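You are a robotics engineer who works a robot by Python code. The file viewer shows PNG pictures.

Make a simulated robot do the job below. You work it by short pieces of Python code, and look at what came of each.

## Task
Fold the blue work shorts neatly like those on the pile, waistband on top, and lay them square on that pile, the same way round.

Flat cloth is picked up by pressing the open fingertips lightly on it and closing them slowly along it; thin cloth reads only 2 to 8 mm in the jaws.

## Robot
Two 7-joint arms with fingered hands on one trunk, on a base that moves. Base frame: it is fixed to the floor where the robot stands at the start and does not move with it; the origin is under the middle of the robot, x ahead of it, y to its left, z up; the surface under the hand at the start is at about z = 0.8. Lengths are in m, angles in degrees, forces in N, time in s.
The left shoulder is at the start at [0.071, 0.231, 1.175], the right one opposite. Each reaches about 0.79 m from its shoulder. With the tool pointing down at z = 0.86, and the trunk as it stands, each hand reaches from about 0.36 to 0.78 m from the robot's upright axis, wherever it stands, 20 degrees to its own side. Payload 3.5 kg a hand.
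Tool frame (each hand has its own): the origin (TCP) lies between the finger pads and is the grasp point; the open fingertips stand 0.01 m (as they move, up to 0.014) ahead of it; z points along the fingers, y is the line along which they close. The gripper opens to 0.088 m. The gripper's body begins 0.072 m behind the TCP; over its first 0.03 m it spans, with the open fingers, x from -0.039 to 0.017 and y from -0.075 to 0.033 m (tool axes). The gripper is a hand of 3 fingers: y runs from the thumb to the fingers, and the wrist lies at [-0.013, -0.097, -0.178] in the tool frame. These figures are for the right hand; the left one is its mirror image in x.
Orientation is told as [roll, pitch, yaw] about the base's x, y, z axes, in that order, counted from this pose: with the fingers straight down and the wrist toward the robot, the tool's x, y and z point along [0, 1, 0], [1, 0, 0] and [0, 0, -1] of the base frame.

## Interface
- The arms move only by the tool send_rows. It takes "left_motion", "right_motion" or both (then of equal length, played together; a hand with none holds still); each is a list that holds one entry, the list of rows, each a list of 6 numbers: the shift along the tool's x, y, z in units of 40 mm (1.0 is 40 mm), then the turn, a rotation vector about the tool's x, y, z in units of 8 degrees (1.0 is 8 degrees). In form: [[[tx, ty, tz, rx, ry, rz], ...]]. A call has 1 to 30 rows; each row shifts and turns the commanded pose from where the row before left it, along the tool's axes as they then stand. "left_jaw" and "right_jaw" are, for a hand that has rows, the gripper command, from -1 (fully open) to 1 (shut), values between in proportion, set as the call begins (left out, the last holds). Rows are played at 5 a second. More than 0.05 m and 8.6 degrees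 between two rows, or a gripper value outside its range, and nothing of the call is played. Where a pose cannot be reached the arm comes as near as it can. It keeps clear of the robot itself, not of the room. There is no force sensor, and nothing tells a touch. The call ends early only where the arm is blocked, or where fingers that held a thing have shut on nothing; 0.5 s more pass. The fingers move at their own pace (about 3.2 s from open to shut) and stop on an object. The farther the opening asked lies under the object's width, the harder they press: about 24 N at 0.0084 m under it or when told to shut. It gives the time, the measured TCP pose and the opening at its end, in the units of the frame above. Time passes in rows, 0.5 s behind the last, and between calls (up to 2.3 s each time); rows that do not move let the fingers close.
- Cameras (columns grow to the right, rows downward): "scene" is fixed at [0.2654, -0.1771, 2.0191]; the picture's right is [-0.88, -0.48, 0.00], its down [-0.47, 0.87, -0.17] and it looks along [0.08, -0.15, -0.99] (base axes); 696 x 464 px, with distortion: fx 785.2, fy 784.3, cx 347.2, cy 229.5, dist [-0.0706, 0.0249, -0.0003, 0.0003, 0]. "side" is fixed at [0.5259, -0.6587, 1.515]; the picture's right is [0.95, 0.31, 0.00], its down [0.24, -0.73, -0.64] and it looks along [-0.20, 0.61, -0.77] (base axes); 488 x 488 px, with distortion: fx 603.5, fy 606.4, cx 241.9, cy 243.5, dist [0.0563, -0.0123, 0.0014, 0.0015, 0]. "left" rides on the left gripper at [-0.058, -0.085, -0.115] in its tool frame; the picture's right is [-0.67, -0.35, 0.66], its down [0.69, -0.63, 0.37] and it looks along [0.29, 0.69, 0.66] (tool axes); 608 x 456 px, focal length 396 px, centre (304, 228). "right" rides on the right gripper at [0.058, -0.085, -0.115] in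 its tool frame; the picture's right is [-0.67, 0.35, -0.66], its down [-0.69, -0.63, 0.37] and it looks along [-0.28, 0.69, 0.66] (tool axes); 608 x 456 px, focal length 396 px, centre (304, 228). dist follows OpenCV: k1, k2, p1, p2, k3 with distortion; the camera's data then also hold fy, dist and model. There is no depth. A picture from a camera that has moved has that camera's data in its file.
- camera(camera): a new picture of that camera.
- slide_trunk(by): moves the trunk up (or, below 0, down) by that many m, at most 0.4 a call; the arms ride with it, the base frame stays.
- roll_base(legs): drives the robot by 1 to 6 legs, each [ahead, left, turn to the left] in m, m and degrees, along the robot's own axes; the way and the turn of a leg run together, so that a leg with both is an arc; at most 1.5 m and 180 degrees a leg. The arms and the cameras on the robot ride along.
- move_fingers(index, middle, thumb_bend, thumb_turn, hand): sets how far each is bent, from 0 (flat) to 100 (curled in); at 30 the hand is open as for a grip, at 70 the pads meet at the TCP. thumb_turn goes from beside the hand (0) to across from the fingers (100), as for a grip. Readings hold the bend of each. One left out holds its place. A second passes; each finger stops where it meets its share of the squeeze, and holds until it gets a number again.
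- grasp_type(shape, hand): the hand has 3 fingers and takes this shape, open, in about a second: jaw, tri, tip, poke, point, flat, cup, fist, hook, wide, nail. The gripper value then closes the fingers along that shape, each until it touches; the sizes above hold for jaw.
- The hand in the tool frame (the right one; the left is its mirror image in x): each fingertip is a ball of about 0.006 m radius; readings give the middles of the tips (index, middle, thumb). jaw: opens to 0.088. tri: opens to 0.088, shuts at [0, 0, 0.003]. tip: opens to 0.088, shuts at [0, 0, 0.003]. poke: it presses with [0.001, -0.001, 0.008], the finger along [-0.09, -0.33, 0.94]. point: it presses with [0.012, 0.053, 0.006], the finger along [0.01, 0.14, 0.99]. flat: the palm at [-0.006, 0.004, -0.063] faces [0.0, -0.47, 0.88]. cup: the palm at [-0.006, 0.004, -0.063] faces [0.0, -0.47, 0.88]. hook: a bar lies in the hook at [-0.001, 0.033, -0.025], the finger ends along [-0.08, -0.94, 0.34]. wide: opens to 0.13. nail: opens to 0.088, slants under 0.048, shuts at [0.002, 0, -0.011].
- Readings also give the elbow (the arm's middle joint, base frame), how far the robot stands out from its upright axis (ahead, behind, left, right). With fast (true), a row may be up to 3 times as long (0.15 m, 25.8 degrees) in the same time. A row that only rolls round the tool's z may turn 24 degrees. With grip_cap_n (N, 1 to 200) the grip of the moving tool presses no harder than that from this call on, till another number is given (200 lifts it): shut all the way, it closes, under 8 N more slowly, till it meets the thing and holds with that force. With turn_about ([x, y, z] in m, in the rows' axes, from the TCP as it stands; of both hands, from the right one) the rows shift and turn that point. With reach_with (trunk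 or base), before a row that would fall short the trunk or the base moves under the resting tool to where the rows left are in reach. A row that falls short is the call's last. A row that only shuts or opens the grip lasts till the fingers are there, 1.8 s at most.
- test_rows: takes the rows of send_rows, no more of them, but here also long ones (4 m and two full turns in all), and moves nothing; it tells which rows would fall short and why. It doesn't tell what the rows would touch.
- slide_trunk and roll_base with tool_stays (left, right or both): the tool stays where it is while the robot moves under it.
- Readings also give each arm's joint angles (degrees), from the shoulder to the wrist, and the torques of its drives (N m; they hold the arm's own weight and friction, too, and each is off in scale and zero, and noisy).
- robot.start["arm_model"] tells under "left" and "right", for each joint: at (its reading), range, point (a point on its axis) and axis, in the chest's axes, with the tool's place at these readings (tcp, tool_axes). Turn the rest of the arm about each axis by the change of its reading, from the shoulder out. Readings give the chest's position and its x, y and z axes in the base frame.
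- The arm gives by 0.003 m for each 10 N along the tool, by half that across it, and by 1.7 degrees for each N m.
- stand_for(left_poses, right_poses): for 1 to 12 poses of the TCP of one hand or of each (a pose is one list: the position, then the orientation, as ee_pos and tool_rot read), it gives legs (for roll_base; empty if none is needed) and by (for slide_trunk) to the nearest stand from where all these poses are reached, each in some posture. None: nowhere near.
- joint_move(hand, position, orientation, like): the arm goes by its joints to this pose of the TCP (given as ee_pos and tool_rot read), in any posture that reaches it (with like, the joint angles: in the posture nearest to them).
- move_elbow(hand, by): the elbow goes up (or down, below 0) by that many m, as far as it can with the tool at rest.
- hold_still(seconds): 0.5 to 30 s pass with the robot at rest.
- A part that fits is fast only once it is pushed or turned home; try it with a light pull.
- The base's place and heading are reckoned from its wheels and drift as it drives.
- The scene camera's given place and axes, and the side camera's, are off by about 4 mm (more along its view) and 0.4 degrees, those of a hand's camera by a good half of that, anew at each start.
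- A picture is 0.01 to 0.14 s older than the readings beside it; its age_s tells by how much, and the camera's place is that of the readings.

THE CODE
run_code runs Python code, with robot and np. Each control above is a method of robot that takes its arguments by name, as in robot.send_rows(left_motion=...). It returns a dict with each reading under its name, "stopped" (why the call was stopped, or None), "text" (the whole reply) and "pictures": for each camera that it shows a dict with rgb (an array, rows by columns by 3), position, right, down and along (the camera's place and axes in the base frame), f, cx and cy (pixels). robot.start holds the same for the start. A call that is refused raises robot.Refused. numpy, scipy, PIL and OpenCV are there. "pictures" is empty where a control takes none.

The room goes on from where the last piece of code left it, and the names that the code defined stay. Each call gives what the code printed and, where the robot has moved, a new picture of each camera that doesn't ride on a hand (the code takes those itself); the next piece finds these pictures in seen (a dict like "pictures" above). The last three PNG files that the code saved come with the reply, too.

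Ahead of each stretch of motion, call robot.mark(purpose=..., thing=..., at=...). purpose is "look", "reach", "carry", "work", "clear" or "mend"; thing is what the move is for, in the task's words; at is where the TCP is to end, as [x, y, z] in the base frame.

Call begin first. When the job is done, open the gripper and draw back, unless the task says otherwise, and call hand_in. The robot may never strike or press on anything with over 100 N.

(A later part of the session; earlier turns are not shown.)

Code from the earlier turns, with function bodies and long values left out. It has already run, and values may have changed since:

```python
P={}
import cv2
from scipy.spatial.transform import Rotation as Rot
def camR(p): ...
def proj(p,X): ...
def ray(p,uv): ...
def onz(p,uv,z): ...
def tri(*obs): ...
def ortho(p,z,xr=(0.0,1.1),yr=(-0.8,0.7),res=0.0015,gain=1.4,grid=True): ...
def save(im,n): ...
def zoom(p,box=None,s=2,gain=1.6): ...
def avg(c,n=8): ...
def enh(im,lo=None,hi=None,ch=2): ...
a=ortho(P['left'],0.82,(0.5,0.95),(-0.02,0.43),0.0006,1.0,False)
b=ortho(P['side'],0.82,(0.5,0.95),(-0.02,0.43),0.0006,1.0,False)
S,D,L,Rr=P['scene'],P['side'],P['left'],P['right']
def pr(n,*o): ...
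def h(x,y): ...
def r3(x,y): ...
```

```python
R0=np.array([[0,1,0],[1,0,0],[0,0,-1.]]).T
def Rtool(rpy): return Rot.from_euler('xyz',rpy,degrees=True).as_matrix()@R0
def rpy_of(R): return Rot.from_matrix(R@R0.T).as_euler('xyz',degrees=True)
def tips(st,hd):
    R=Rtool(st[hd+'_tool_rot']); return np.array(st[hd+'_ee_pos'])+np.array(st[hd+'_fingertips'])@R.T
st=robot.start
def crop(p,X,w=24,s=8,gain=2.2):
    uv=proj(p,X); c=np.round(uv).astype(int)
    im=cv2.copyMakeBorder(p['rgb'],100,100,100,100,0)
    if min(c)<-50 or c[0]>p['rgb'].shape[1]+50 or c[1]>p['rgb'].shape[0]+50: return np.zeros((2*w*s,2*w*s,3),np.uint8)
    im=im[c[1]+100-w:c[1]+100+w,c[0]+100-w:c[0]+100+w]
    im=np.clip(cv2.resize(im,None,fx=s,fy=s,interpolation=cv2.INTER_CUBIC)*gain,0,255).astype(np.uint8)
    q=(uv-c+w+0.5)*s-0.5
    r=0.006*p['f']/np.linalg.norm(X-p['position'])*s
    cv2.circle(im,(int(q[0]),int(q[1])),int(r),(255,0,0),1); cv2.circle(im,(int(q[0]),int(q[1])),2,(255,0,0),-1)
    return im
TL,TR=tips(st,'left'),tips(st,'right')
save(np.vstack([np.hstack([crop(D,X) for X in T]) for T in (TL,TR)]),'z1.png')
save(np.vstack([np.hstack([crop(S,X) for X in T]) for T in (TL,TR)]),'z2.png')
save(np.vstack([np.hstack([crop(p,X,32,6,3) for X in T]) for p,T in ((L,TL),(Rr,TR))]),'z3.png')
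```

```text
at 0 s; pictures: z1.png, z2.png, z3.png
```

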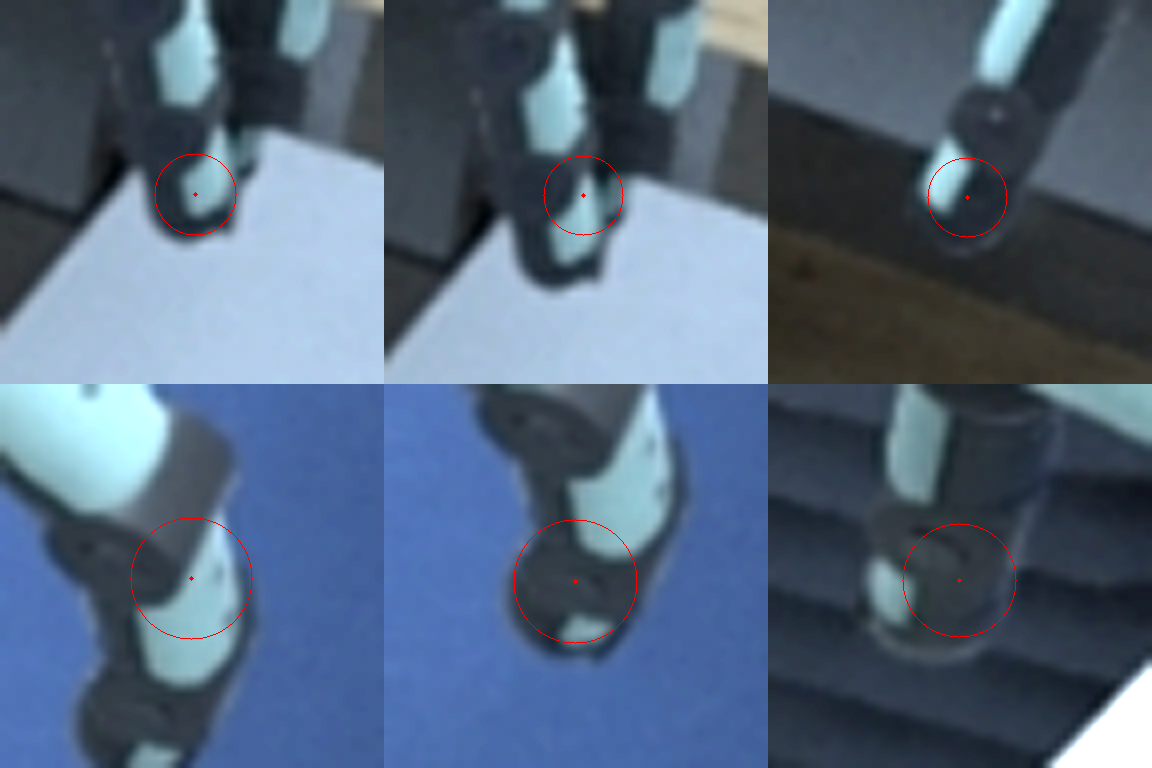

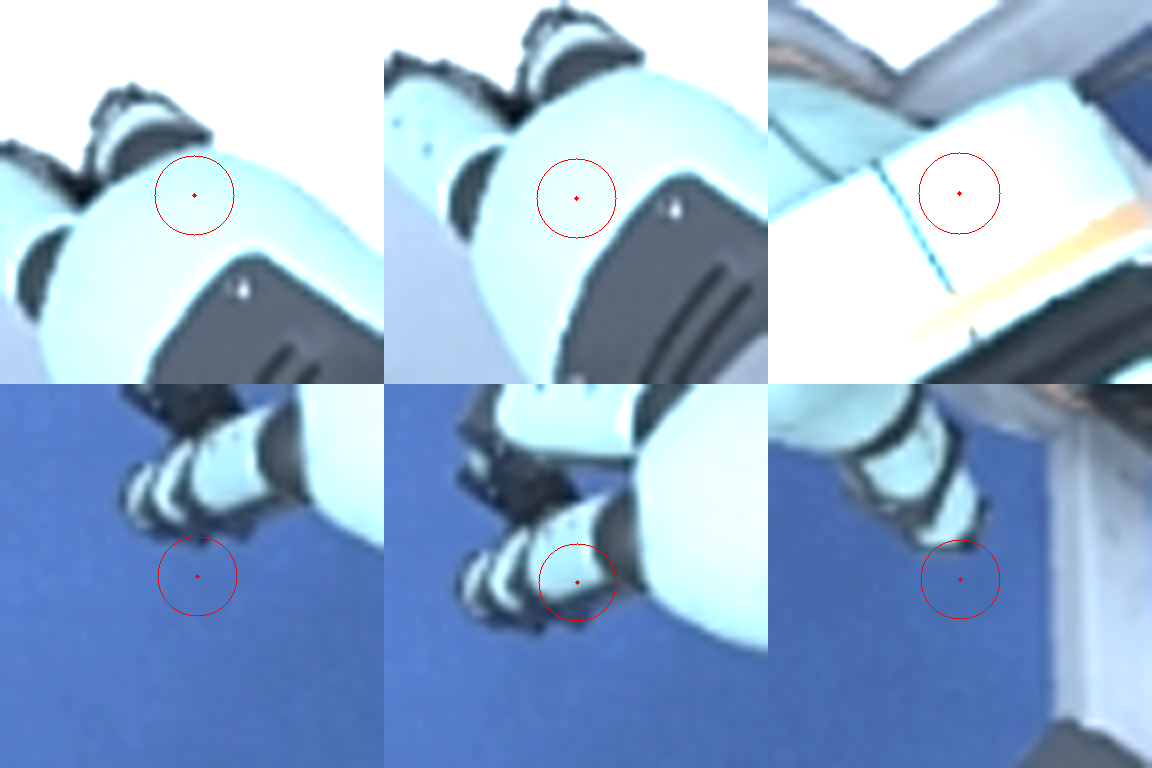

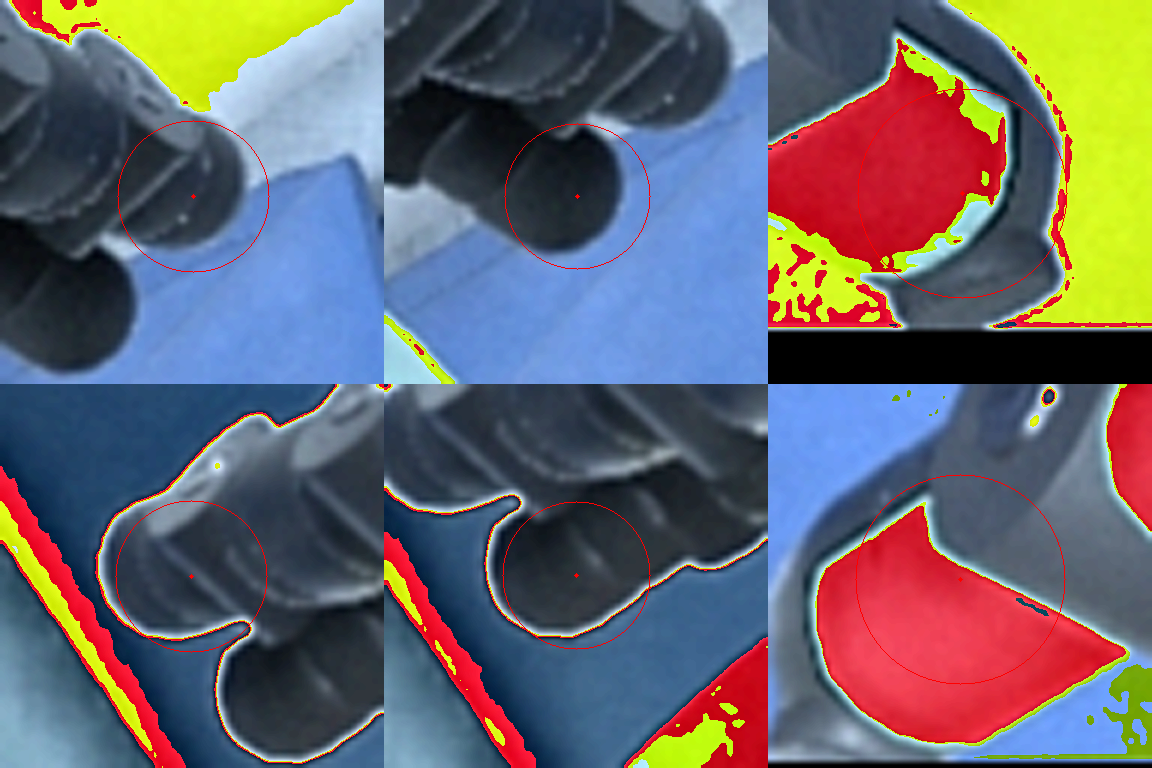

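```python
from scipy.optimize import least_squares
from scipy.spatial import cKDTree
from scipy import ndimage as ndi
def rays(p,uv):
    K=np.array([[p['f'],0,p['cx']],[0,p.get('fy',p['f']),p['cy']],[0,0,1.]])
    d=np.array(p.get('dist',np.zeros(5)),float)
    q=cv2.undistortPoints(np.asarray(uv,float).reshape(-1,1,2),K,d)[:,0]
    return np.c_[q,np.ones(len(q))]@camR(p)
def onzs(p,uv,z):
    v=rays(p,uv);o=np.array(p['position']); return o+v*((z-o[2])/v[:,2])[:,None]
def corr(p,x):
    q=dict(p); R=camR(p); dR=Rot.from_rotvec(x[3:]).as_matrix()
    q['position']=np.array(p['position'])+R.T@x[:3]
    R2=dR@R; q['right'],q['down'],q['along']=R2; return q
def blue(im):
    f=cv2.GaussianBlur(im.astype(np.float32),(0,0),0.8)
    return (f[...,2]>1.55*f[...,0])&(f[...,2]>1.3*f[...,1])&(f[...,2]>35)
def outline(p):
    im=p['rgb'].astype(np.float32); m=blue(p['rgb'])
    m=ndi.binary_opening(m,iterations=1)
    lab,n=ndi.label(m); big=lab==(np.argmax(np.bincount(lab.ravel())[1:])+1)
    cs,_=cv2.findContours(big.astype(np.uint8),cv2.RETR_EXTERNAL,cv2.CHAIN_APPROX_NONE)
    c=max(cs,key=len)[:,0].astype(float)
    sm=cv2.GaussianBlur(big.astype(np.float32),(0,0),2.0); gy,gx=np.gradient(sm)
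    out=[]
    for u,v in c:
        if u<6 or v<6 or u>im.shape[1]-7 or v>im.shape[0]-7: continue
        n=-np.array([gx[int(v),int(u)],gy[int(v),int(u)]]); n/=np.linalg.norm(n)+1e-9
        t=np.linspace(-4,6,41); pts=np.array([u,v])+t[:,None]*n
        col=np.stack([ndi.map_coordinates(im[...,k],[pts[:,1],pts[:,0]],order=1) for k in range(3)],1)
        o=col[-4:].mean(0)
        if o[0]<80 or o[1]>1.16*o[0]: continue
        g=np.gradient(col[:,1]); k=np.argmax(g); w=np.clip(g-0.5*g[k],0,None); 
        out.append(np.array([u,v])+n*(w@t)/w.sum())
    return np.array(out)
OL={c:outline(P[c]) for c in P}
ims=[]
for c in P:
    im=P[c]['rgb'].copy()
    for u,v in OL[c]: im[int(round(v)),int(round(u))]=(255,0,0)
    ims.append(cv2.resize(im,(696,488)))
save(np.vstack([np.hstack(ims[:2]),np.hstack(ims[2:])]),'z1.png')
names=list(P)
def pix(p,X,dx,dy,s): return proj(p,X)+np.array([dx,dy])/s
tipobs=[('side',TL[0],pix(D,TL[0],-5,4,8),1.2),('side',TL[2],pix(D,TL[2],-5,8,8),1.2),('side',TR[1],pix(D,TR[1],-8,12,8),1.5),('side',TR[2],pix(D,TR[2],-20,15,8),2),
 ('scene',TR[2],pix(S,TR[2],-15,-62,8),2.0),('scene',TR[0],pix(S,TR[0],-25,-72,8),2.5),
 ('left',TL[0],pix(L,TL[0],-16,-17,6),2.5),('left',TL[1],pix(L,TL[1],-20,-10,6),2.5),('right',TR[0],pix(Rr,TR[0],-24,-8,6),2.5),('right',TR[1],pix(Rr,TR[1],-22,-5,6),2.5)]
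feat=[[('scene',h(642,412)),('side',((668.5)/3-.5,1247.5/3-.5)),('right',r3(127,824))],
 [('scene',h(555,888)),('side',(672/3-.33,593/3-.33))],[('scene',h(798,603)),('side',(354/3-.33,986/3-.33))],[('scene',h(856,536)),('side',(257/3-.33,1105/3-.33))],
 [('scene',h(430,231)),('right',r3(608,516))],
 [('scene',h(241,396)),('right',r3(374,133)),('left',(330+502/3-.33,428/3-.33)),('side',(1412/3-.33,1142/3-.33))],
 [('scene',h(570,37)),('right',r3(890,817))]]
x=np.zeros(25); x[24]=0.805
def cams(x): return {c:corr(P[c],x[6*i:6*i+6]) for i,c in enumerate(names)}
for it in range(6):
    C=cams(x); pts={c:onzs(C[c],OL[c],x[24])[:,:2] for c in names}
    pairs=[]
    for a,b in [('side','scene'),('left','scene'),('right','scene'),('left','side'),('right','side')]:
        T=cKDTree(pts[b]); d,j=T.query(pts[a]); ok=np.where(d<(0.02 if it<2 else 0.005))[0][::6]
        ok=[i for i in ok if not(pts[a][i][0]>0.62)]
        ns=[]
        for i in ok:
            nb=pts[b][T.query(pts[b][j[i]],7)[1]]; ns.append(np.linalg.svd(nb-nb.mean(0))[2][1])
        if len(ok): pairs.append((a,b,np.array(ok),j[ok],np.array(ns)))
    def res(x):
        C=cams(x); r=[]
        for i,c in enumerate(names):
            k=1 if i<2 else 0.55
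            r+=list(x[6*i:6*i+3]/(k*np.array([0.003,0.003,0.005])))+list(x[6*i+3:6*i+6]/(k*np.radians(0.35)))
        for c,X,uv,s in tipobs: r+=list((proj(C[c],X)-uv)/s)
        for f in feat:
            X,_=tri(*[(C[c],uv) for c,uv in f])
            for c,uv in f: r+=list((proj(C[c],X)-uv)/0.7)
        for a,b,i,j,n in pairs:
            r+=list(np.sum((onzs(C[a],OL[a][i],x[24])[:,:2]-onzs(C[b],OL[b][j],x[24])[:,:2])*n,1)/0.002)
        return np.array(r)
    so=least_squares(res,x,loss='soft_l1',x_scale=0.005); x=so.x
print(np.round(x[:24].reshape(4,6)*[1000,1000,1000,57.3,57.3,57.3],2),x[24],so.cost, np.sqrt(np.linalg.inv(so.jac.T@so.jac)[24,24]))
CX={c:x[6*i:6*i+6].copy() for i,c in enumerate(names)}
C=cams(x)
for f in feat: print(np.round(tri(*[(C[c],uv) for c,uv in f])[0],4))
```

```text
[[ 0.22  1.    4.11  0.47 -0.32  0.17]
 [-0.41 -0.9   2.03 -0.02 -0.14  0.03]
 [ 0.89  0.84  1.88  0.02  0.08 -0.02]
 [ 1.13  0.15  1.78  0.11 -0.17  0.21]] 0.8042350436339929 14.04388938238572 0.0022892076111348477
[ 0.4062 -0.3631  0.8042]
[ 0.2872 -0.0128  0.8059]
[ 0.2286 -0.2895  0.803 ]
[ 0.214  -0.3567  0.8026]
[ 0.6258 -0.4098  0.8071]
[ 0.6904 -0.2219  0.8077]
[ 0.6086 -0.6062  0.8094]
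at 0 s; pictures: z1.png
```

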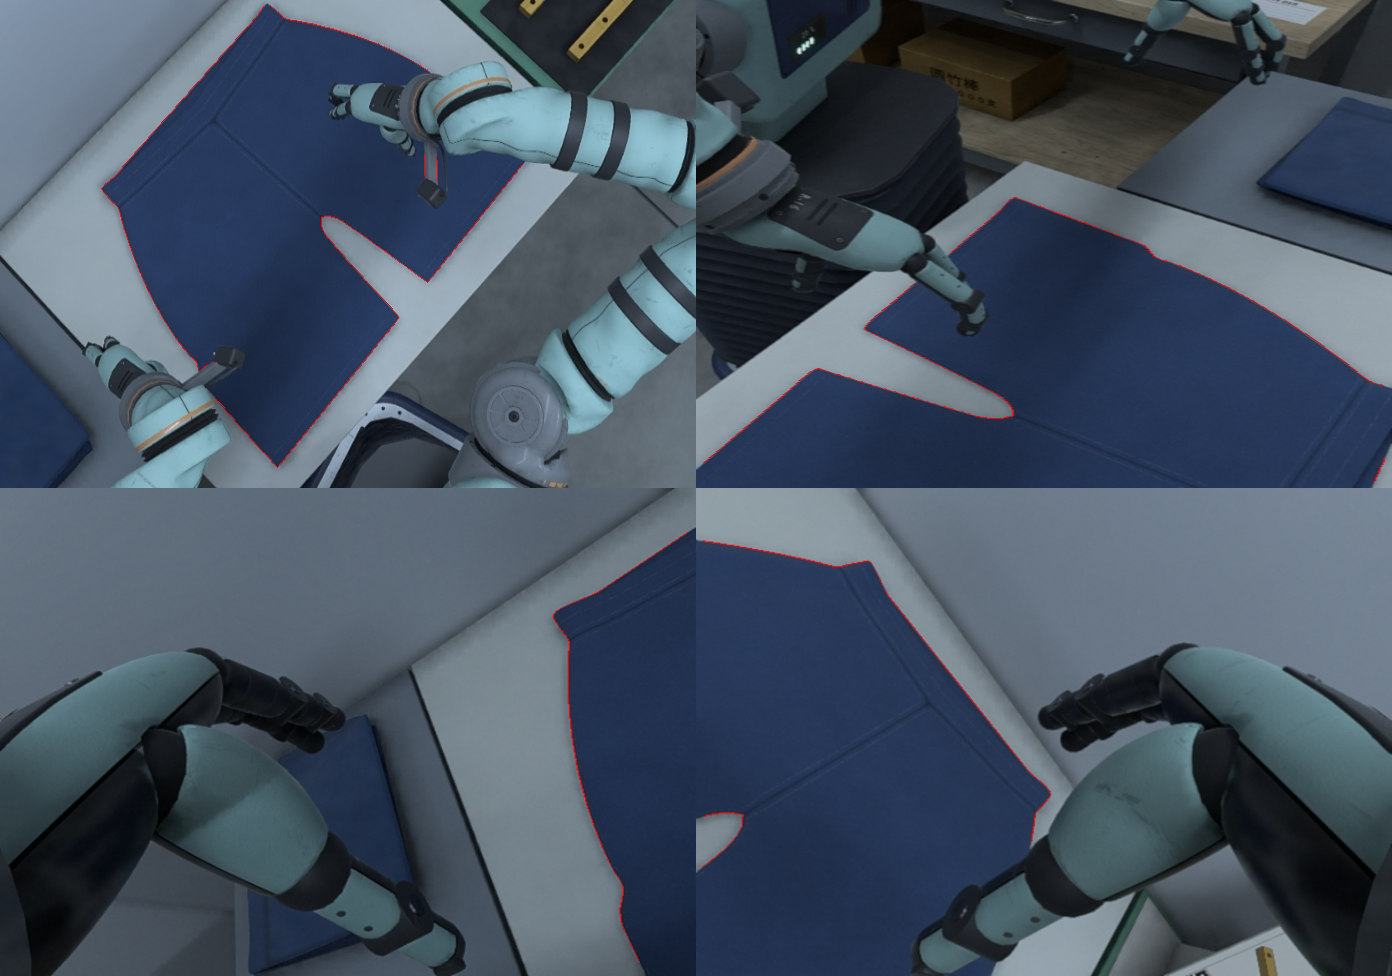

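```python
def fix(c,p): return corr(p,CX[c])
def pic(c,n=3): return fix(c,avg(c,n))
O=np.array([0.4062,-0.3631]); TH=np.degrees(np.arctan2(-0.4098+0.3631,0.6258-0.4062)); print(TH)
eu=np.array([np.cos(np.radians(TH)),np.sin(np.radians(TH))]); ev=np.array([-eu[1],eu[0]])
def W(u,v,z): return np.r_[O+u*eu+v*ev,z]
def UV(X): X=np.asarray(X); return np.stack([(X[...,:2]-O)@eu,(X[...,:2]-O)@ev],-1)
def orth(p,z=0.804,ur=(-0.35,0.45),vr=(-0.45,0.85),res=0.001,gain=1.5,grid=True,step=0.1):
    us=np.arange(ur[1],ur[0],-res); vs=np.arange(vr[1],vr[0],-res)
    U,V=np.meshgrid(us,vs,indexing='ij')
    XY=O+U[...,None]*eu+V[...,None]*ev
    uv=proj(p,np.concatenate([XY,np.full(U.shape+(1,),z)],-1)).astype(np.float32)
    im=cv2.remap(p['rgb'],uv[...,0],uv[...,1],cv2.INTER_CUBIC)
    im=np.clip(im.astype(float)*gain,0,255).astype(np.uint8)
    if grid:
        ov=im.copy()
        for x in np.arange(np.ceil(ur[0]/step)*step,ur[1],step):
            r=int(round((ur[1]-x)/res)); cv2.line(ov,(0,r),(im.shape[1],r),(255,200,0),1); cv2.putText(im,f'{x:.2f}',(2,r-2),0,0.45,(255,60,0),1)
        for y in np.arange(np.ceil(vr[0]/step)*step,vr[1],step):
            c=int(round((vr[1]-y)/res)); cv2.line(ov,(c,0),(c,im.shape[0]),(255,200,0),1); cv2.putText(im,f'{y:.2f}',(c+2,12),0,0.45,(255,60,0),1)
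        im=cv2.addWeighted(ov,0.25,im,0.75,0)
    return im
S,D,L,Rr=C['scene'],C['side'],C['left'],C['right']
save(orth(S),'o1.png'); save(orth(D),'o2.png'); save(orth(L,0.826,ur=(-0.35,0.45)),'o3.png')
for n,uv in dict(Lh=h(555,888),Lhi=h(798,603),Rhi=h(856,536),WL=h(204,358),WR=h(535,7),WLl=h(241,396),WRl=h(570,37)).items(): print(n,np.round(UV(onz(S,uv,0.805)),4))
pr('pile near right top',(S,(445/5,290+640/5)),(D,(370+128/5,70+566/5)))
pr('pile near left top',(L,(190+112/4,180+1090/4)),(D,(370+420/5,70+136/5)))
print('robot',UV([0,0]))
```

```text
-12.005636322142871
Lh [-0.1895  0.3178]
Lhi [-0.1895  0.0348]
Rhi [-0.1901 -0.0343]
WL [0.2916 0.1938]
WR [ 0.2895 -0.1986]
WLl [0.248  0.1969]
WRl [ 0.2501 -0.1976]
pile near right top [0.5494 0.0884 0.8229] [0.002 0.002]
pile near left top [0.6137 0.3399 0.8245] [0.0007 0.0007]
robot [-0.47284292  0.27066515]
at 0 s; pictures: o1.png, o2.png, o3.png
```

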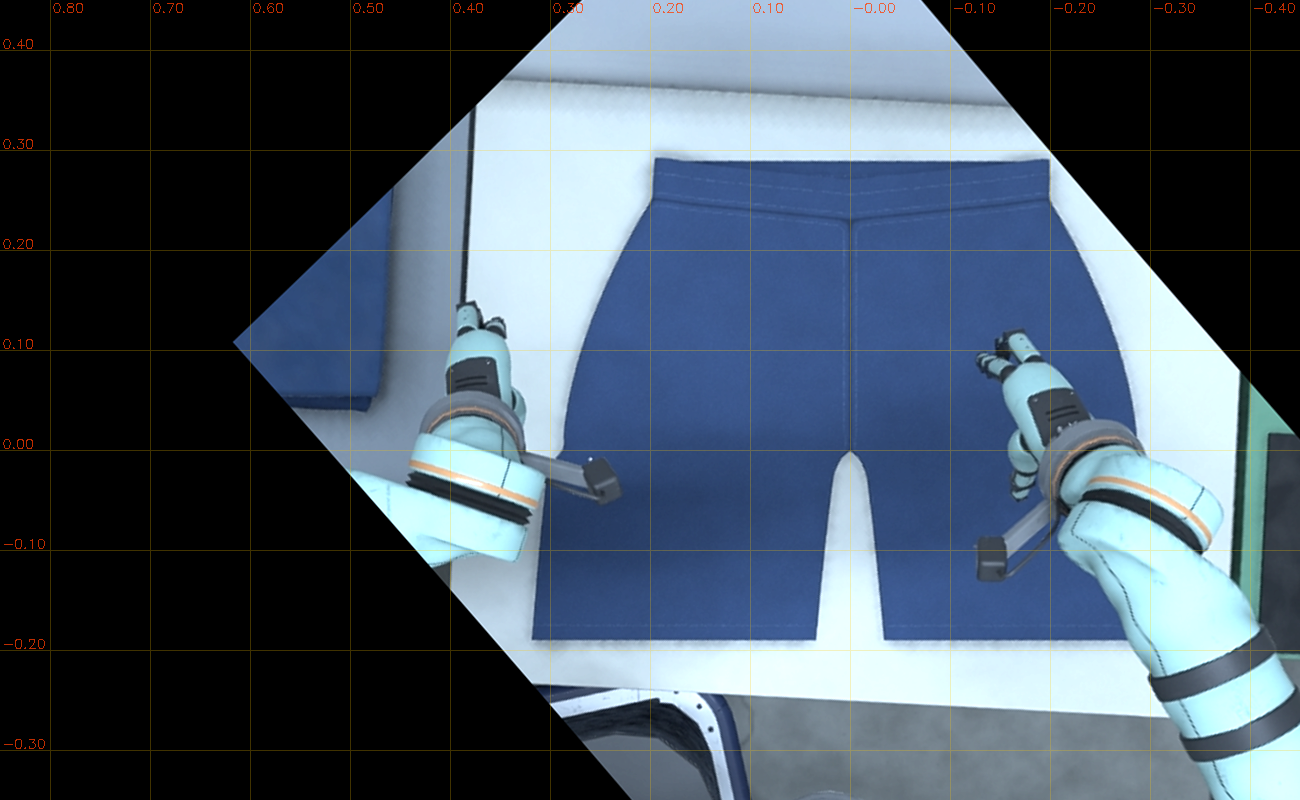

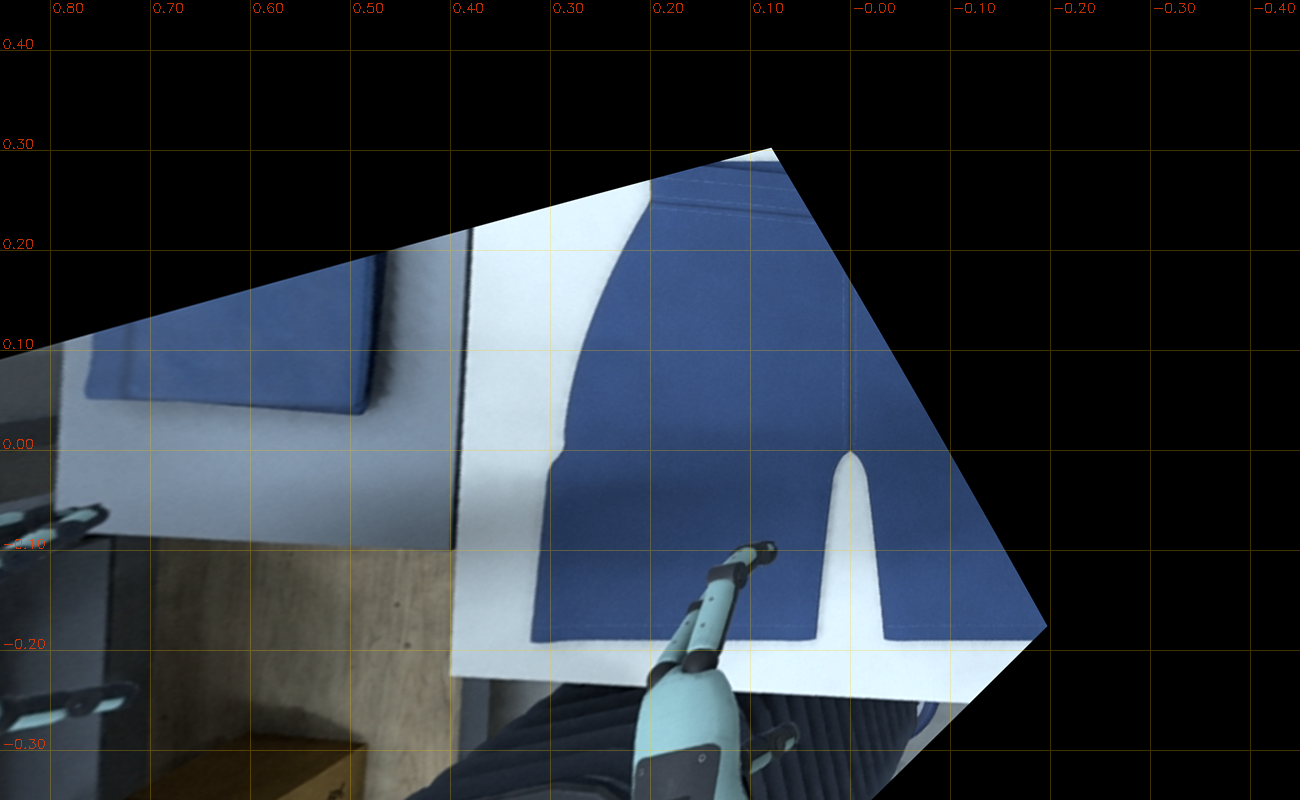

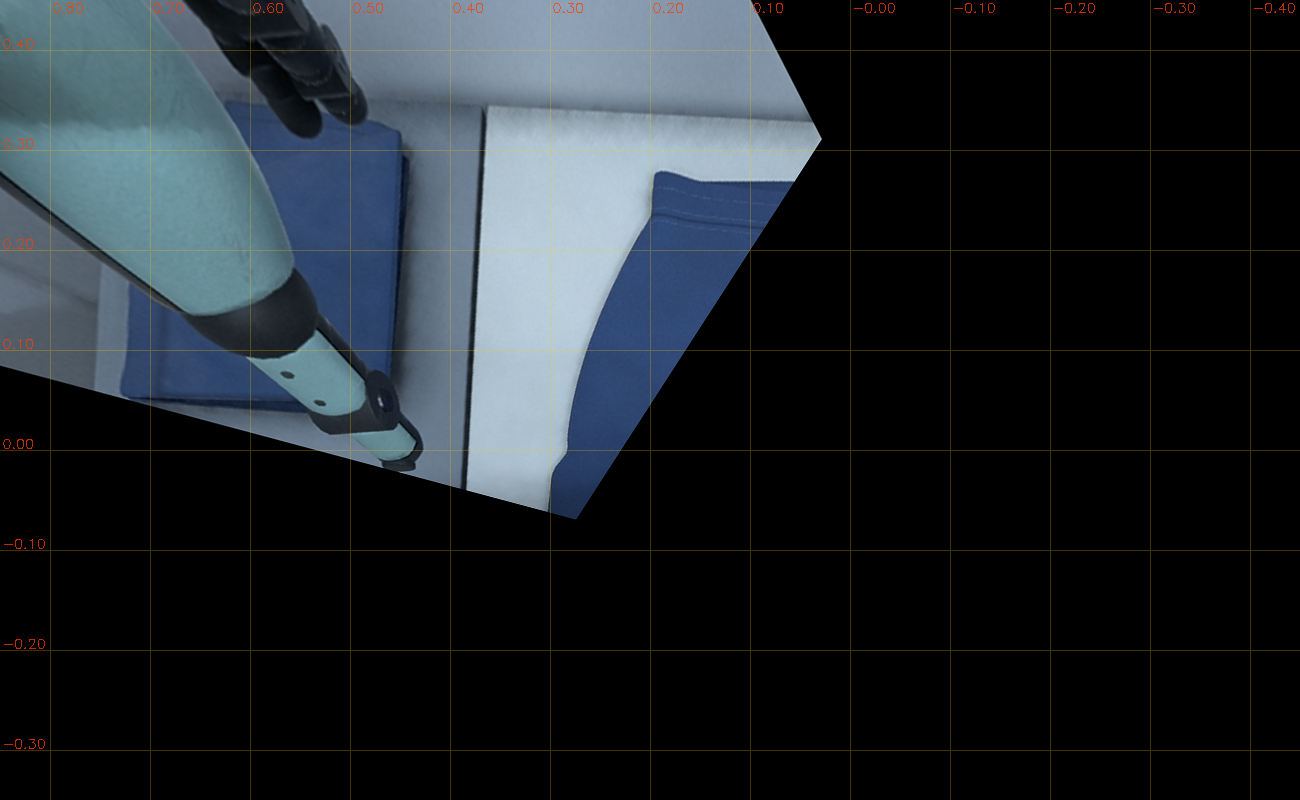

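```python
AM=robot.start['arm_model']
for hd in AM:
    pt=np.array(AM[hd]['point']); print(hd,[round(float(np.linalg.norm(pt[i+1]-pt[i])),3) for i in range(6)],np.linalg.norm(pt[6]-AM[hd]['tcp']))
def pose(u,v,z,yaw=0,pitch=0,roll=0): return list(map(float,np.r_[W(u,v,z),roll,pitch,yaw+TH]))
def sf(l,r):
    try:
        kw={}
        if l: kw['left_poses']=l
        if r: kw['right_poses']=r
        o=robot.stand_for(**kw); return o['text']
    except Exception as e: return str(e)
zt=0.812
print(1,sf([pose(0.265,0.175,zt),pose(0.265,-0.175,zt+0.02,-30)],[pose(-0.165,0.295,zt,60),pose(-0.165,-0.295,zt+0.02,0)]))
print(2,sf([pose(-0.165,0.295,zt),pose(-0.165,-0.295,zt+0.02,-60)],[pose(0.265,0.175,zt,30),pose(0.265,-0.175,zt+0.02,0)]))
print(3,sf([pose(0.265,0.175,zt)],[pose(-0.165,0.295,zt,60)]))
print(4,sf([pose(-0.165,0.295,zt)],[pose(0.265,0.175,zt,0)]))
print(5,sf([pose(0.265,0.175,zt)],None))
print(robot.test_rows(left_motion=[[[0,10,7.8,0,0,0]]])['text'])
```

```text
left [0.067, 0.09, 0.213, 0.096, 0.194, 0.055] 0.14893414652120582
right [0.067, 0.09, 0.213, 0.096, 0.194, 0.055] 0.14889247798327487
1 legs: None
by: None
2 legs: None
by: None
3 legs: [[0.0, -0.225, 0.0], [0.0, 0.0, -15.0]]
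by: -0.1
4 legs: [[0.0, 0.0, 15.0]]
by: -0.1
5 legs: [[0.075, -0.225, 0.0]]
by: -0.1
left hand would fall short: row 1 (row 1: the arm is stretched; short by 0.228 m and 0.0 degrees; no clear posture reaches the last pose from here; it does with the base 0.2 m ahead and 0.0 to the left and the trunk moved by -0.15; with reach_with the robot looks for a place from which the rows are in reach)
left fingertips at the last pose, as now bent (base frame): [[0.909, -0.077, 0.811], [0.91, -0.063, 0.81], [0.81, -0.072, 0.813]]
at 0 s; pictures: scene, side
```

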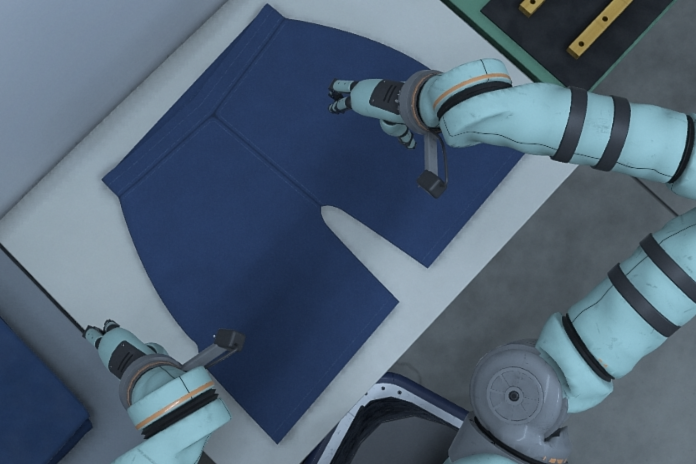

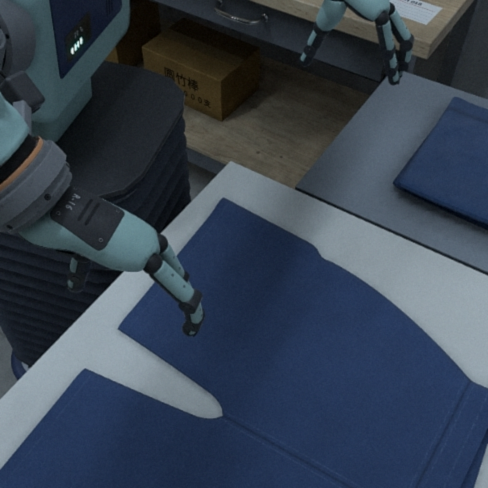

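```python
def rod(a,t):
    K=np.array([[0,-a[2],a[1]],[a[2],0,-a[0]],[-a[1],a[0],0]]); return np.eye(3)+np.sin(t)*K+(1-np.cos(t))*K@K
MD={}
for hd in AM:
    m=AM[hd]; ax=np.array(m['axis']); ax/=np.linalg.norm(ax,axis=1)[:,None]
    T=np.array(m['tool_axes']).T; u_,_,vt=np.linalg.svd(T)
    MD[hd]=dict(q0=np.radians(m['at']),lo=np.radians(np.array(m['range'])[:,0]),hi=np.radians(np.array(m['range'])[:,1]),pt=np.array(m['point']),ax=ax,tcp=np.array(m['tcp']),T=u_@vt)
def fk(hd,q):
    m=MD[hd]; R=np.eye(3); t=np.zeros(3); pts=[];axs=[]
    for i in range(7):
        pts.append(R@m['pt'][i]+t); axs.append(R@m['ax'][i])
        Ri=rod(m['ax'][i],q[i]-m['q0'][i]); t=t+R@(m['pt'][i]-Ri@m['pt'][i]); R=R@Ri
    return R@m['tcp']+t,R@m['T'],np.array(pts),np.array(axs)
CH0=np.array(st['chest position']); CR0=np.array(st['chest axes']).T
for hd in MD:
    p_,R_,pts,_=fk(hd,MD[hd]['q0']); print(CH0+CR0@p_, st[hd+'_ee_pos'], rpy_of(CR0@R_)); print(np.round(CH0+pts@CR0.T,3))
def ik(hd,p,R,q,n=60,marg=0.05):
    m=MD[hd]; q=q.copy()
    for it in range(n):
        pp,RR,pts,axs=fk(hd,q)
        e=np.r_[p-pp,0.25*Rot.from_matrix(R@RR.T).as_rotvec()]
        if np.linalg.norm(e)<3e-4: break
        J=np.r_[np.cross(axs,pp-pts).T,0.25*axs.T]
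        dq=J.T@np.linalg.solve(J@J.T+4e-4*np.eye(6),e)
        lock=((q<=m['lo']+marg+1e-6)&(dq<0))|((q>=m['hi']-marg-1e-6)&(dq>0))
        if lock.any():
            J[:,lock]=0; dq=J.T@np.linalg.solve(J@J.T+4e-4*np.eye(6),e)
        dq*=min(1,0.35/np.abs(dq).max()); q=np.clip(q+dq,m['lo']+marg,m['hi']-marg)
    return q,np.linalg.norm(e)
def rows_between(p0,R0_,p1,R1,n):
    rv=Rot.from_matrix(R0_.T@R1).as_rotvec(); out=[]
    for k in range(1,n+1): out.append((p0+(p1-p0)*k/n,R0_@Rot.from_rotvec(rv*k/n).as_matrix()))
    return out
def torows(p,R,seq):
    rows=[]
    for p1,R1 in seq:
        rows.append([float(a) for a in np.r_[R.T@(p1-p)/0.04,Rot.from_matrix(R.T@R1).as_rotvec(degrees=True)/8]]); p,R=p1,R1
    return rows
def PR(u,v,z,yaw=0,pitch=0,roll=0): return W(u,v,z),Rtool([roll,pitch,yaw+TH])
# base geometry from the pictures
print(onz(S,h(775,745),0.25),onz(S,h(775,745),0.15),onz(D,(11,358),0.25),onz(D,(11,358),0.15))
for uv in [(551,280),(548,345),(430,530),(370,580),(505,228),(320,185)]: print(uv,np.round(onz(D,(uv[0]/3,uv[1]/3),0.85),3),np.round(onz(D,(uv[0]/3,uv[1]/3),0.8),3))
for uv in [(790,843),(745,858),(830,843),(915,865)]: print(uv,np.round(onz(S,h(*uv),0.85),3),np.round(onz(S,h(*uv),0.8),3))
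```

```text
[ 0.45919208 -0.07143017  1.12695421] [0.4617, -0.0733, 1.1247] [-0.06192725  0.0348339   0.01862924]
[[ 0.051  0.173  1.147]
 [ 0.071  0.231  1.175]
 [ 0.149  0.238  1.219]
 [ 0.335  0.227  1.322]
 [ 0.361  0.135  1.326]
 [ 0.362 -0.059  1.305]
 [ 0.395 -0.059  1.261]]
[ 0.36052072 -0.42583846  1.12758097] [0.363, -0.4277, 1.1249] [-0.05949544 -0.04619392  0.01250389]
[[ 0.051 -0.173  1.147]
 [ 0.072 -0.236  1.16 ]
 [ 0.037 -0.31   1.196]
 [-0.018 -0.493  1.291]
 [ 0.077 -0.492  1.306]
 [ 0.263 -0.438  1.305]
 [ 0.297 -0.438  1.261]]
[ 0.15912722 -0.1901424   0.25      ] [ 0.15312472 -0.19089047  0.15      ] [-0.20201707 -0.15106038  0.25      ] [-0.25952535 -0.11103918  0.15      ]
(551, 280) [0.15  0.169 0.85 ] [0.122 0.231 0.8  ]
(548, 345) [0.171 0.112 0.85 ] [0.144 0.169 0.8  ]
(430, 530) [ 0.168 -0.049  0.85 ] [ 0.141 -0.004  0.8  ]
(370, 580) [ 0.153 -0.092  0.85 ] [ 0.125 -0.05   0.8  ]
(505, 228) [0.104 0.208 0.85 ] [0.073 0.274 0.8  ]
(320, 185) [-0.023  0.214  0.85 ] [-0.064  0.279  0.8  ]
(790, 843) [ 0.152 -0.129  0.85 ] [ 0.147 -0.127  0.8  ]
(745, 858) [ 0.176 -0.104  0.85 ] [ 0.172 -0.101  0.8  ]
(830, 843) [ 0.127 -0.143  0.85 ] [ 0.121 -0.141  0.8  ]
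(915, 865) [ 0.065 -0.158  0.85 ] [ 0.056 -0.157  0.8  ]
at 0 s; pictures: none, as the robot has not moved
```

```python
def d3(x,y): return ((x+0.5)/3-0.5,(y+0.5)/3-0.5)
print('table FL',UV(onz(D,d3(693,484),0.8)),'edge',UV(onz(D,d3(0,1197),0.8)),UV(onz(S,h(1150,335),0.8)),UV(onz(S,h(610,920),0.8)))
print('grey',UV(onz(D,d3(888,563),0.8)),UV(onz(D,d3(1210,213),0.8)))
print('wall',UV(onz(S,h(0,440),0.8)),UV(onz(S,h(455,0),0.8)),UV(onz(L,(330+90/3,497/3),0.8)))
for z in (0.75,0.8,0.85,0.9): print('bench',z,UV(onz(D,d3(1290,133),z)),UV(onz(D,d3(900,0),z)))
for z in (0.15,0.25): print('shelf',z,UV(onz(D,d3(560,445),z)),UV(onz(D,d3(675,493),z)))
save(orth(S,0.25,ur=(-0.75,0.0),vr=(-0.9,0.5),gain=2.0),'o1.png')
save(zoom(L,(0,330,304,456),4,2.2),'z1.png')
save(zoom(D,(0,0,488,300),3,2.6),'z2.png')
```

```text
table FL [-0.22628623  0.40363052] edge [-0.25542194 -0.11779007] [-0.26571211 -0.3130384 ] [-0.23651453  0.30922725]
grey [-0.09993877  0.40260849] [-0.06139928  0.80125547]
wall [0.37220982 0.34920974] [ 0.3459479 -0.1615961] [0.36913019 0.3691599 ]
bench 0.75 [-0.06228677  0.99974071] [-0.40030568  1.02866242]
bench 0.8 [-0.04661258  0.91712062] [-0.36251024  0.94414958]
bench 0.85 [-0.03093839  0.83450053] [-0.3247148   0.85963674]
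bench 0.9 [-0.0152642   0.75188044] [-0.28691936  0.7751239 ]
shelf 0.15 [-0.75576403  0.99038283] [-0.60341569  0.98793479]
shelf 0.25 [-0.6873642   0.89851425] [-0.54618498  0.89624569]
at 0 s; pictures: o1.png, z1.png, z2.png
```

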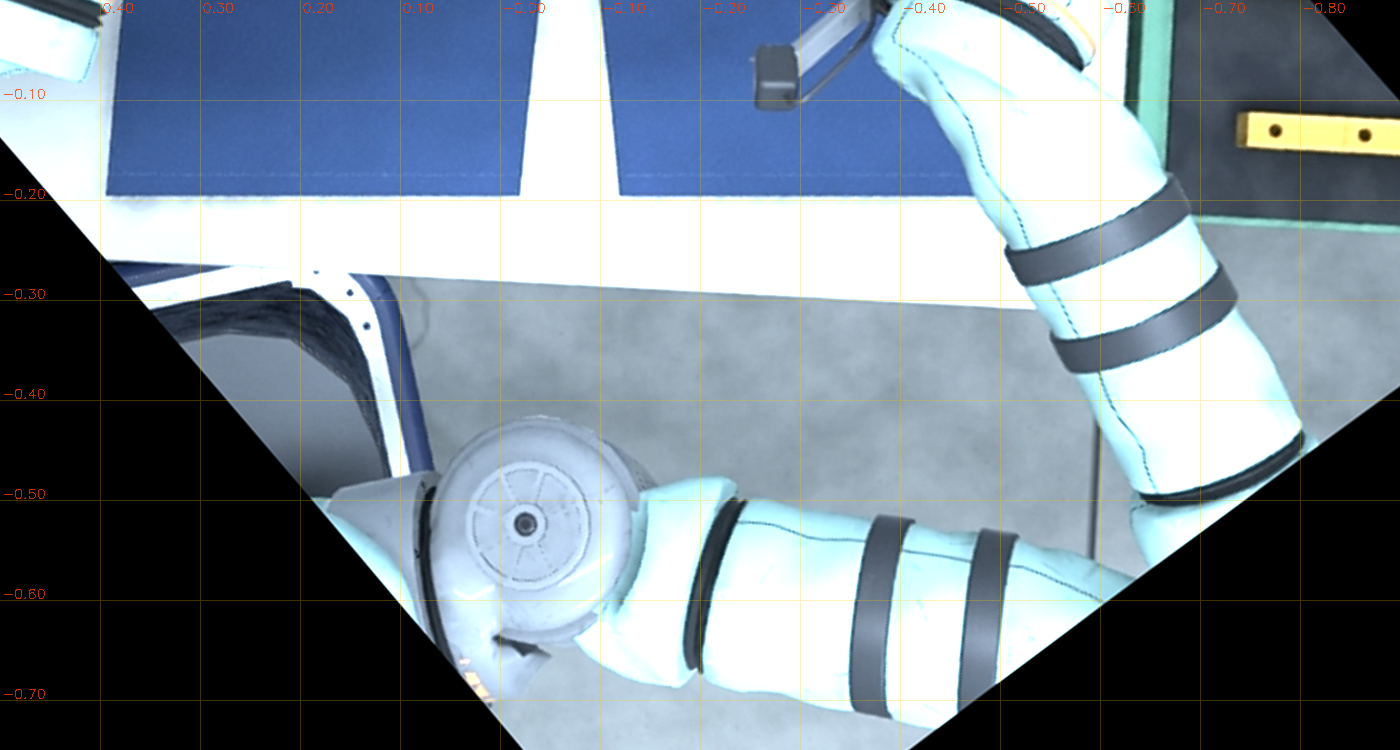

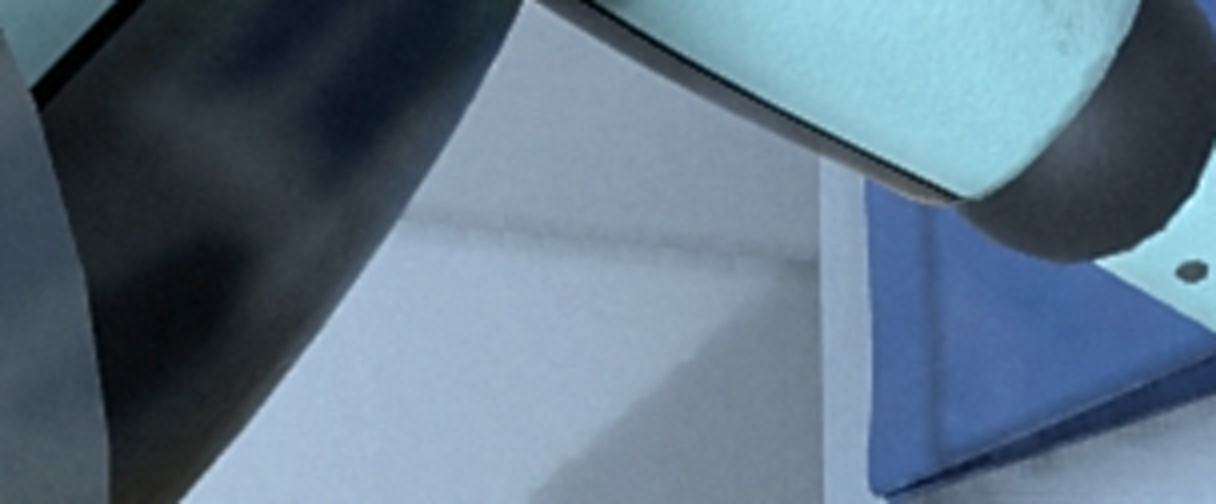

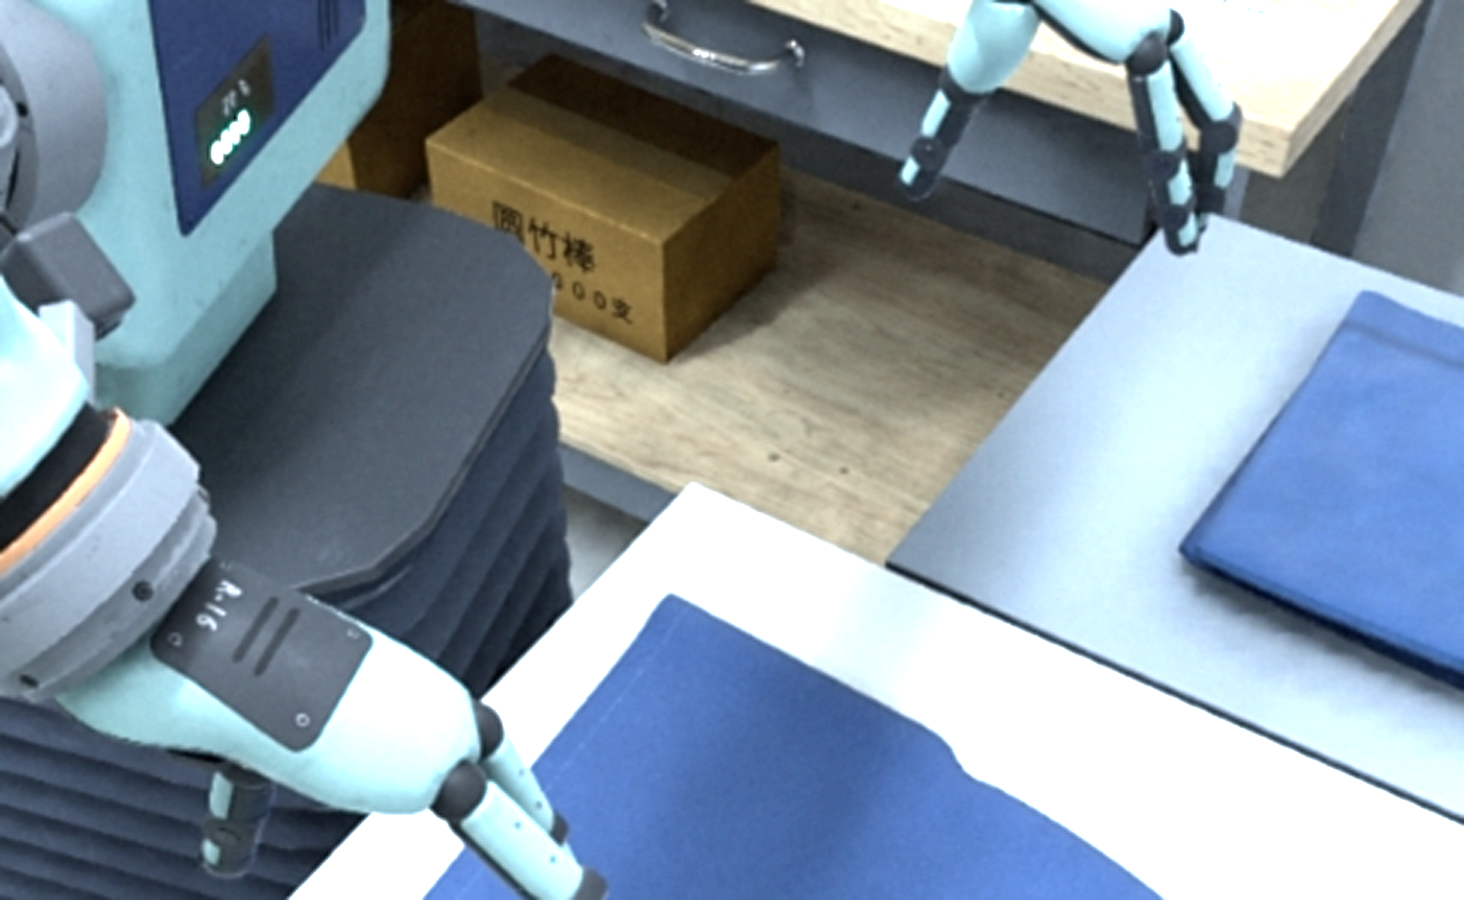

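```python
def Rz(d): return Rot.from_euler('z',d,degrees=True).as_matrix()
B0=np.array(st['robot x, y, heading'])
CHb=Rz(-B0[2])@(CH0-np.r_[B0[:2],0]); CRb=Rz(-B0[2])@CR0
def chest(sd):
    ub,vb,psi,dz=sd; R=Rz(psi+TH); return W(ub,vb,dz)+R@CHb,R@CRb
def Ruv(yaw,lean_v=0,lean_u=0):
    # lean_v>0: hand body leans to +v (left); lean_u>0: body leans to +u (away)
    return Rz(TH)@Rot.from_euler('y',lean_u,degrees=True).as_matrix()@Rot.from_euler('x',-lean_v,degrees=True).as_matrix()@Rz(yaw)@R0
def wristd(hd,sd,p,R):
    c,CR=chest(sd); m=MD[hd]
    w=p+R@(m['T'].T@(m['pt'][5]-m['tcp'])); s=c+CR@np.array([0.055,0.235*(1 if hd=='left' else -1),0.015])
    return np.linalg.norm(w-s)
rng=np.random.default_rng(0)
def sols(hd,sd,p,R,n=30):
    c,CR=chest(sd); m=MD[hd]; out=[]
    for k in range(n):
        q=m['q0'] if k==0 else rng.uniform(m['lo'],m['hi'])
        q,e=ik(hd,CR.T@(p-c),CR.T@R,q)
        if e<1e-3:
            el=c+CR@fk(hd,q)[2][3]; out.append((np.degrees(q).round(),np.r_[UV(el),el[2]].round(2)))
    return out
# max wrist distance
for hd in MD:
    m=MD[hd]; best=[]
    for e in (2,10,20,30,45,60,90,120,144):
        q=m['q0'].copy(); q[3]=np.radians(e); pts=fk(hd,q)[2]; best.append(round(float(np.linalg.norm(pts[5]-pts[1])),3))
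    print(hd,best, m['T'].T@(m['pt'][5]-m['tcp']), m['T'].T@(m['pt'][6]-m['tcp']))
for psi in (12,0,-15,-30,-45):
  for vb in (0.27,0.15,0.0,-0.15):
    sd=(-0.487+0.053*vb,vb,psi,-0.1)
    print(psi,vb,'A',[round(wristd('left',sd,W(0.262,0.175,0.81),Ruv(y,0,l)),3) for y,l in((-90,0),(-90,-15),(-60,0),(0,0))],'A2',[round(wristd('left',sd,W(0.262,-0.175,0.83),Ruv(y,lv,l)),3) for y,lv,l in((-90,0,0),(-90,-20,-20),(-60,0,-20),(0,0,-20))],
     'B rel',(Rz(-psi)@np.r_[-0.168-sd[0],0.295-vb,0]).round(2)[:2],(Rz(-psi)@np.r_[-0.168-sd[0],-0.295-vb,0]).round(2)[:2])
```

```text
left [0.588, 0.59, 0.588, 0.582, 0.564, 0.537, 0.456, 0.344, 0.237] [ 0.01273162 -0.09688518 -0.17783534] [ 0.01274447 -0.06379814 -0.13397297]
right [0.588, 0.59, 0.588, 0.582, 0.564, 0.537, 0.456, 0.344, 0.237] [-0.01267101 -0.09695075 -0.17784436] [-0.01265642 -0.06382674 -0.13392137]
12 0.27 A [np.float64(0.767), np.float64(0.724), np.float64(0.722), np.float64(0.7)] A2 [np.float64(0.937), np.float64(0.93), np.float64(0.862), np.float64(0.883)] B rel [ 0.3  -0.04] [ 0.18 -0.62]
12 0.15 A [np.float64(0.745), np.float64(0.699), np.float64(0.697), np.float64(0.659)] A2 [np.float64(0.872), np.float64(0.854), np.float64(0.788), np.float64(0.799)] B rel [0.33 0.08] [ 0.21 -0.5 ]
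12 0.0 A [np.float64(0.743), np.float64(0.697), np.float64(0.693), np.float64(0.636)] A2 [np.float64(0.808), np.float64(0.775), np.float64(0.715), np.float64(0.71)] B rel [0.37 0.22] [ 0.25 -0.35]
12 -0.15 A [np.float64(0.772), np.float64(0.727), np.float64(0.722), np.float64(0.649)] A2 [np.float64(0.768), np.float64(0.719), np.float64(0.667), np.float64(0.643)] B rel [0.41 0.37] [ 0.29 -0.21]
0 0.27 A [np.float64(0.717), np.float64(0.674), np.float64(0.672), np.float64(0.651)] A2 [np.float64(0.892), np.float64(0.888), np.float64(0.82), np.float64(0.844)] B rel [0.3  0.02] [ 0.3  -0.56]
0 0.15 A [np.float64(0.694), np.float64(0.649), np.float64(0.646), np.float64(0.608)] A2 [np.float64(0.824), np.float64(0.809), np.float64(0.743), np.float64(0.757)] B rel [0.31 0.14] [ 0.31 -0.44]
0 0.0 A [np.float64(0.694), np.float64(0.648), np.float64(0.644), np.float64(0.586)] A2 [np.float64(0.758), np.float64(0.727), np.float64(0.666), np.float64(0.664)] B rel [0.32 0.3 ] [ 0.32 -0.3 ]
0 -0.15 A [np.float64(0.726), np.float64(0.682), np.float64(0.676), np.float64(0.601)] A2 [np.float64(0.717), np.float64(0.669), np.float64(0.617), np.float64(0.594)] B rel [0.33 0.44] [ 0.33 -0.14]
-15 0.27 A [np.float64(0.654), np.float64(0.611), np.float64(0.609), np.float64(0.588)] A2 [np.float64(0.831), np.float64(0.829), np.float64(0.761), np.float64(0.788)] B rel [0.29 0.1 ] [ 0.44 -0.47]
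-15 0.15 A [np.float64(0.633), np.float64(0.588), np.float64(0.585), np.float64(0.546)] A2 [np.float64(0.762), np.float64(0.748), np.float64(0.682), np.float64(0.699)] B rel [0.26 0.22] [ 0.42 -0.35]
-15 0.0 A [np.float64(0.639), np.float64(0.593), np.float64(0.589), np.float64(0.527)] A2 [np.float64(0.694), np.float64(0.664), np.float64(0.603), np.float64(0.602)] B rel [0.23 0.37] [ 0.38 -0.2 ]
-15 -0.15 A [np.float64(0.679), np.float64(0.635), np.float64(0.629), np.float64(0.55)] A2 [np.float64(0.655), np.float64(0.606), np.float64(0.554), np.float64(0.531)] B rel [0.2  0.51] [ 0.35 -0.06]
-30 0.27 A [np.float64(0.596), np.float64(0.552), np.float64(0.55), np.float64(0.526)] A2 [np.float64(0.768), np.float64(0.766), np.float64(0.698), np.float64(0.728)] B rel [0.25 0.17] [ 0.55 -0.34]
-30 0.15 A [np.float64(0.581), np.float64(0.535), np.float64(0.532), np.float64(0.487)] A2 [np.float64(0.698), np.float64(0.685), np.float64(0.619), np.float64(0.637)] B rel [0.2  0.28] [ 0.49 -0.23]
-30 0.0 A [np.float64(0.596), np.float64(0.551), np.float64(0.546), np.float64(0.479)] A2 [np.float64(0.633), np.float64(0.601), np.float64(0.541), np.float64(0.54)] B rel [0.13 0.41] [ 0.42 -0.1 ]
-30 -0.15 A [np.float64(0.648), np.float64(0.606), np.float64(0.599), np.float64(0.516)] A2 [np.float64(0.6), np.float64(0.547), np.float64(0.498), np.float64(0.471)] B rel [0.06 0.55] [0.36 0.04]
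-45 0.27 A [np.float64(0.548), np.float64(0.503), np.float64(0.501), np.float64(0.47)] A2 [np.float64(0.706), np.float64(0.703), np.float64(0.635), np.float64(0.664)] B rel [0.2  0.23] [ 0.61 -0.18]
-45 0.15 A [np.float64(0.543), np.float64(0.497), np.float64(0.493), np.float64(0.441)] A2 [np.float64(0.639), np.float64(0.623), np.float64(0.558), np.float64(0.574)] B rel [0.12 0.32] [ 0.53 -0.09]
-45 0.0 A [np.float64(0.573), np.float64(0.529), np.float64(0.523), np.float64(0.448)] A2 [np.float64(0.581), np.float64(0.543), np.float64(0.486), np.float64(0.48)] B rel [0.02 0.43] [0.43 0.02]
-45 -0.15 A [np.float64(0.638), np.float64(0.598), np.float64(0.591), np.float64(0.503)] A2 [np.float64(0.558), np.float64(0.498), np.float64(0.454), np.float64(0.42)] B rel [-0.08  0.55] [0.33 0.13]
at 0 s; pictures: none, as the robot has not moved
```

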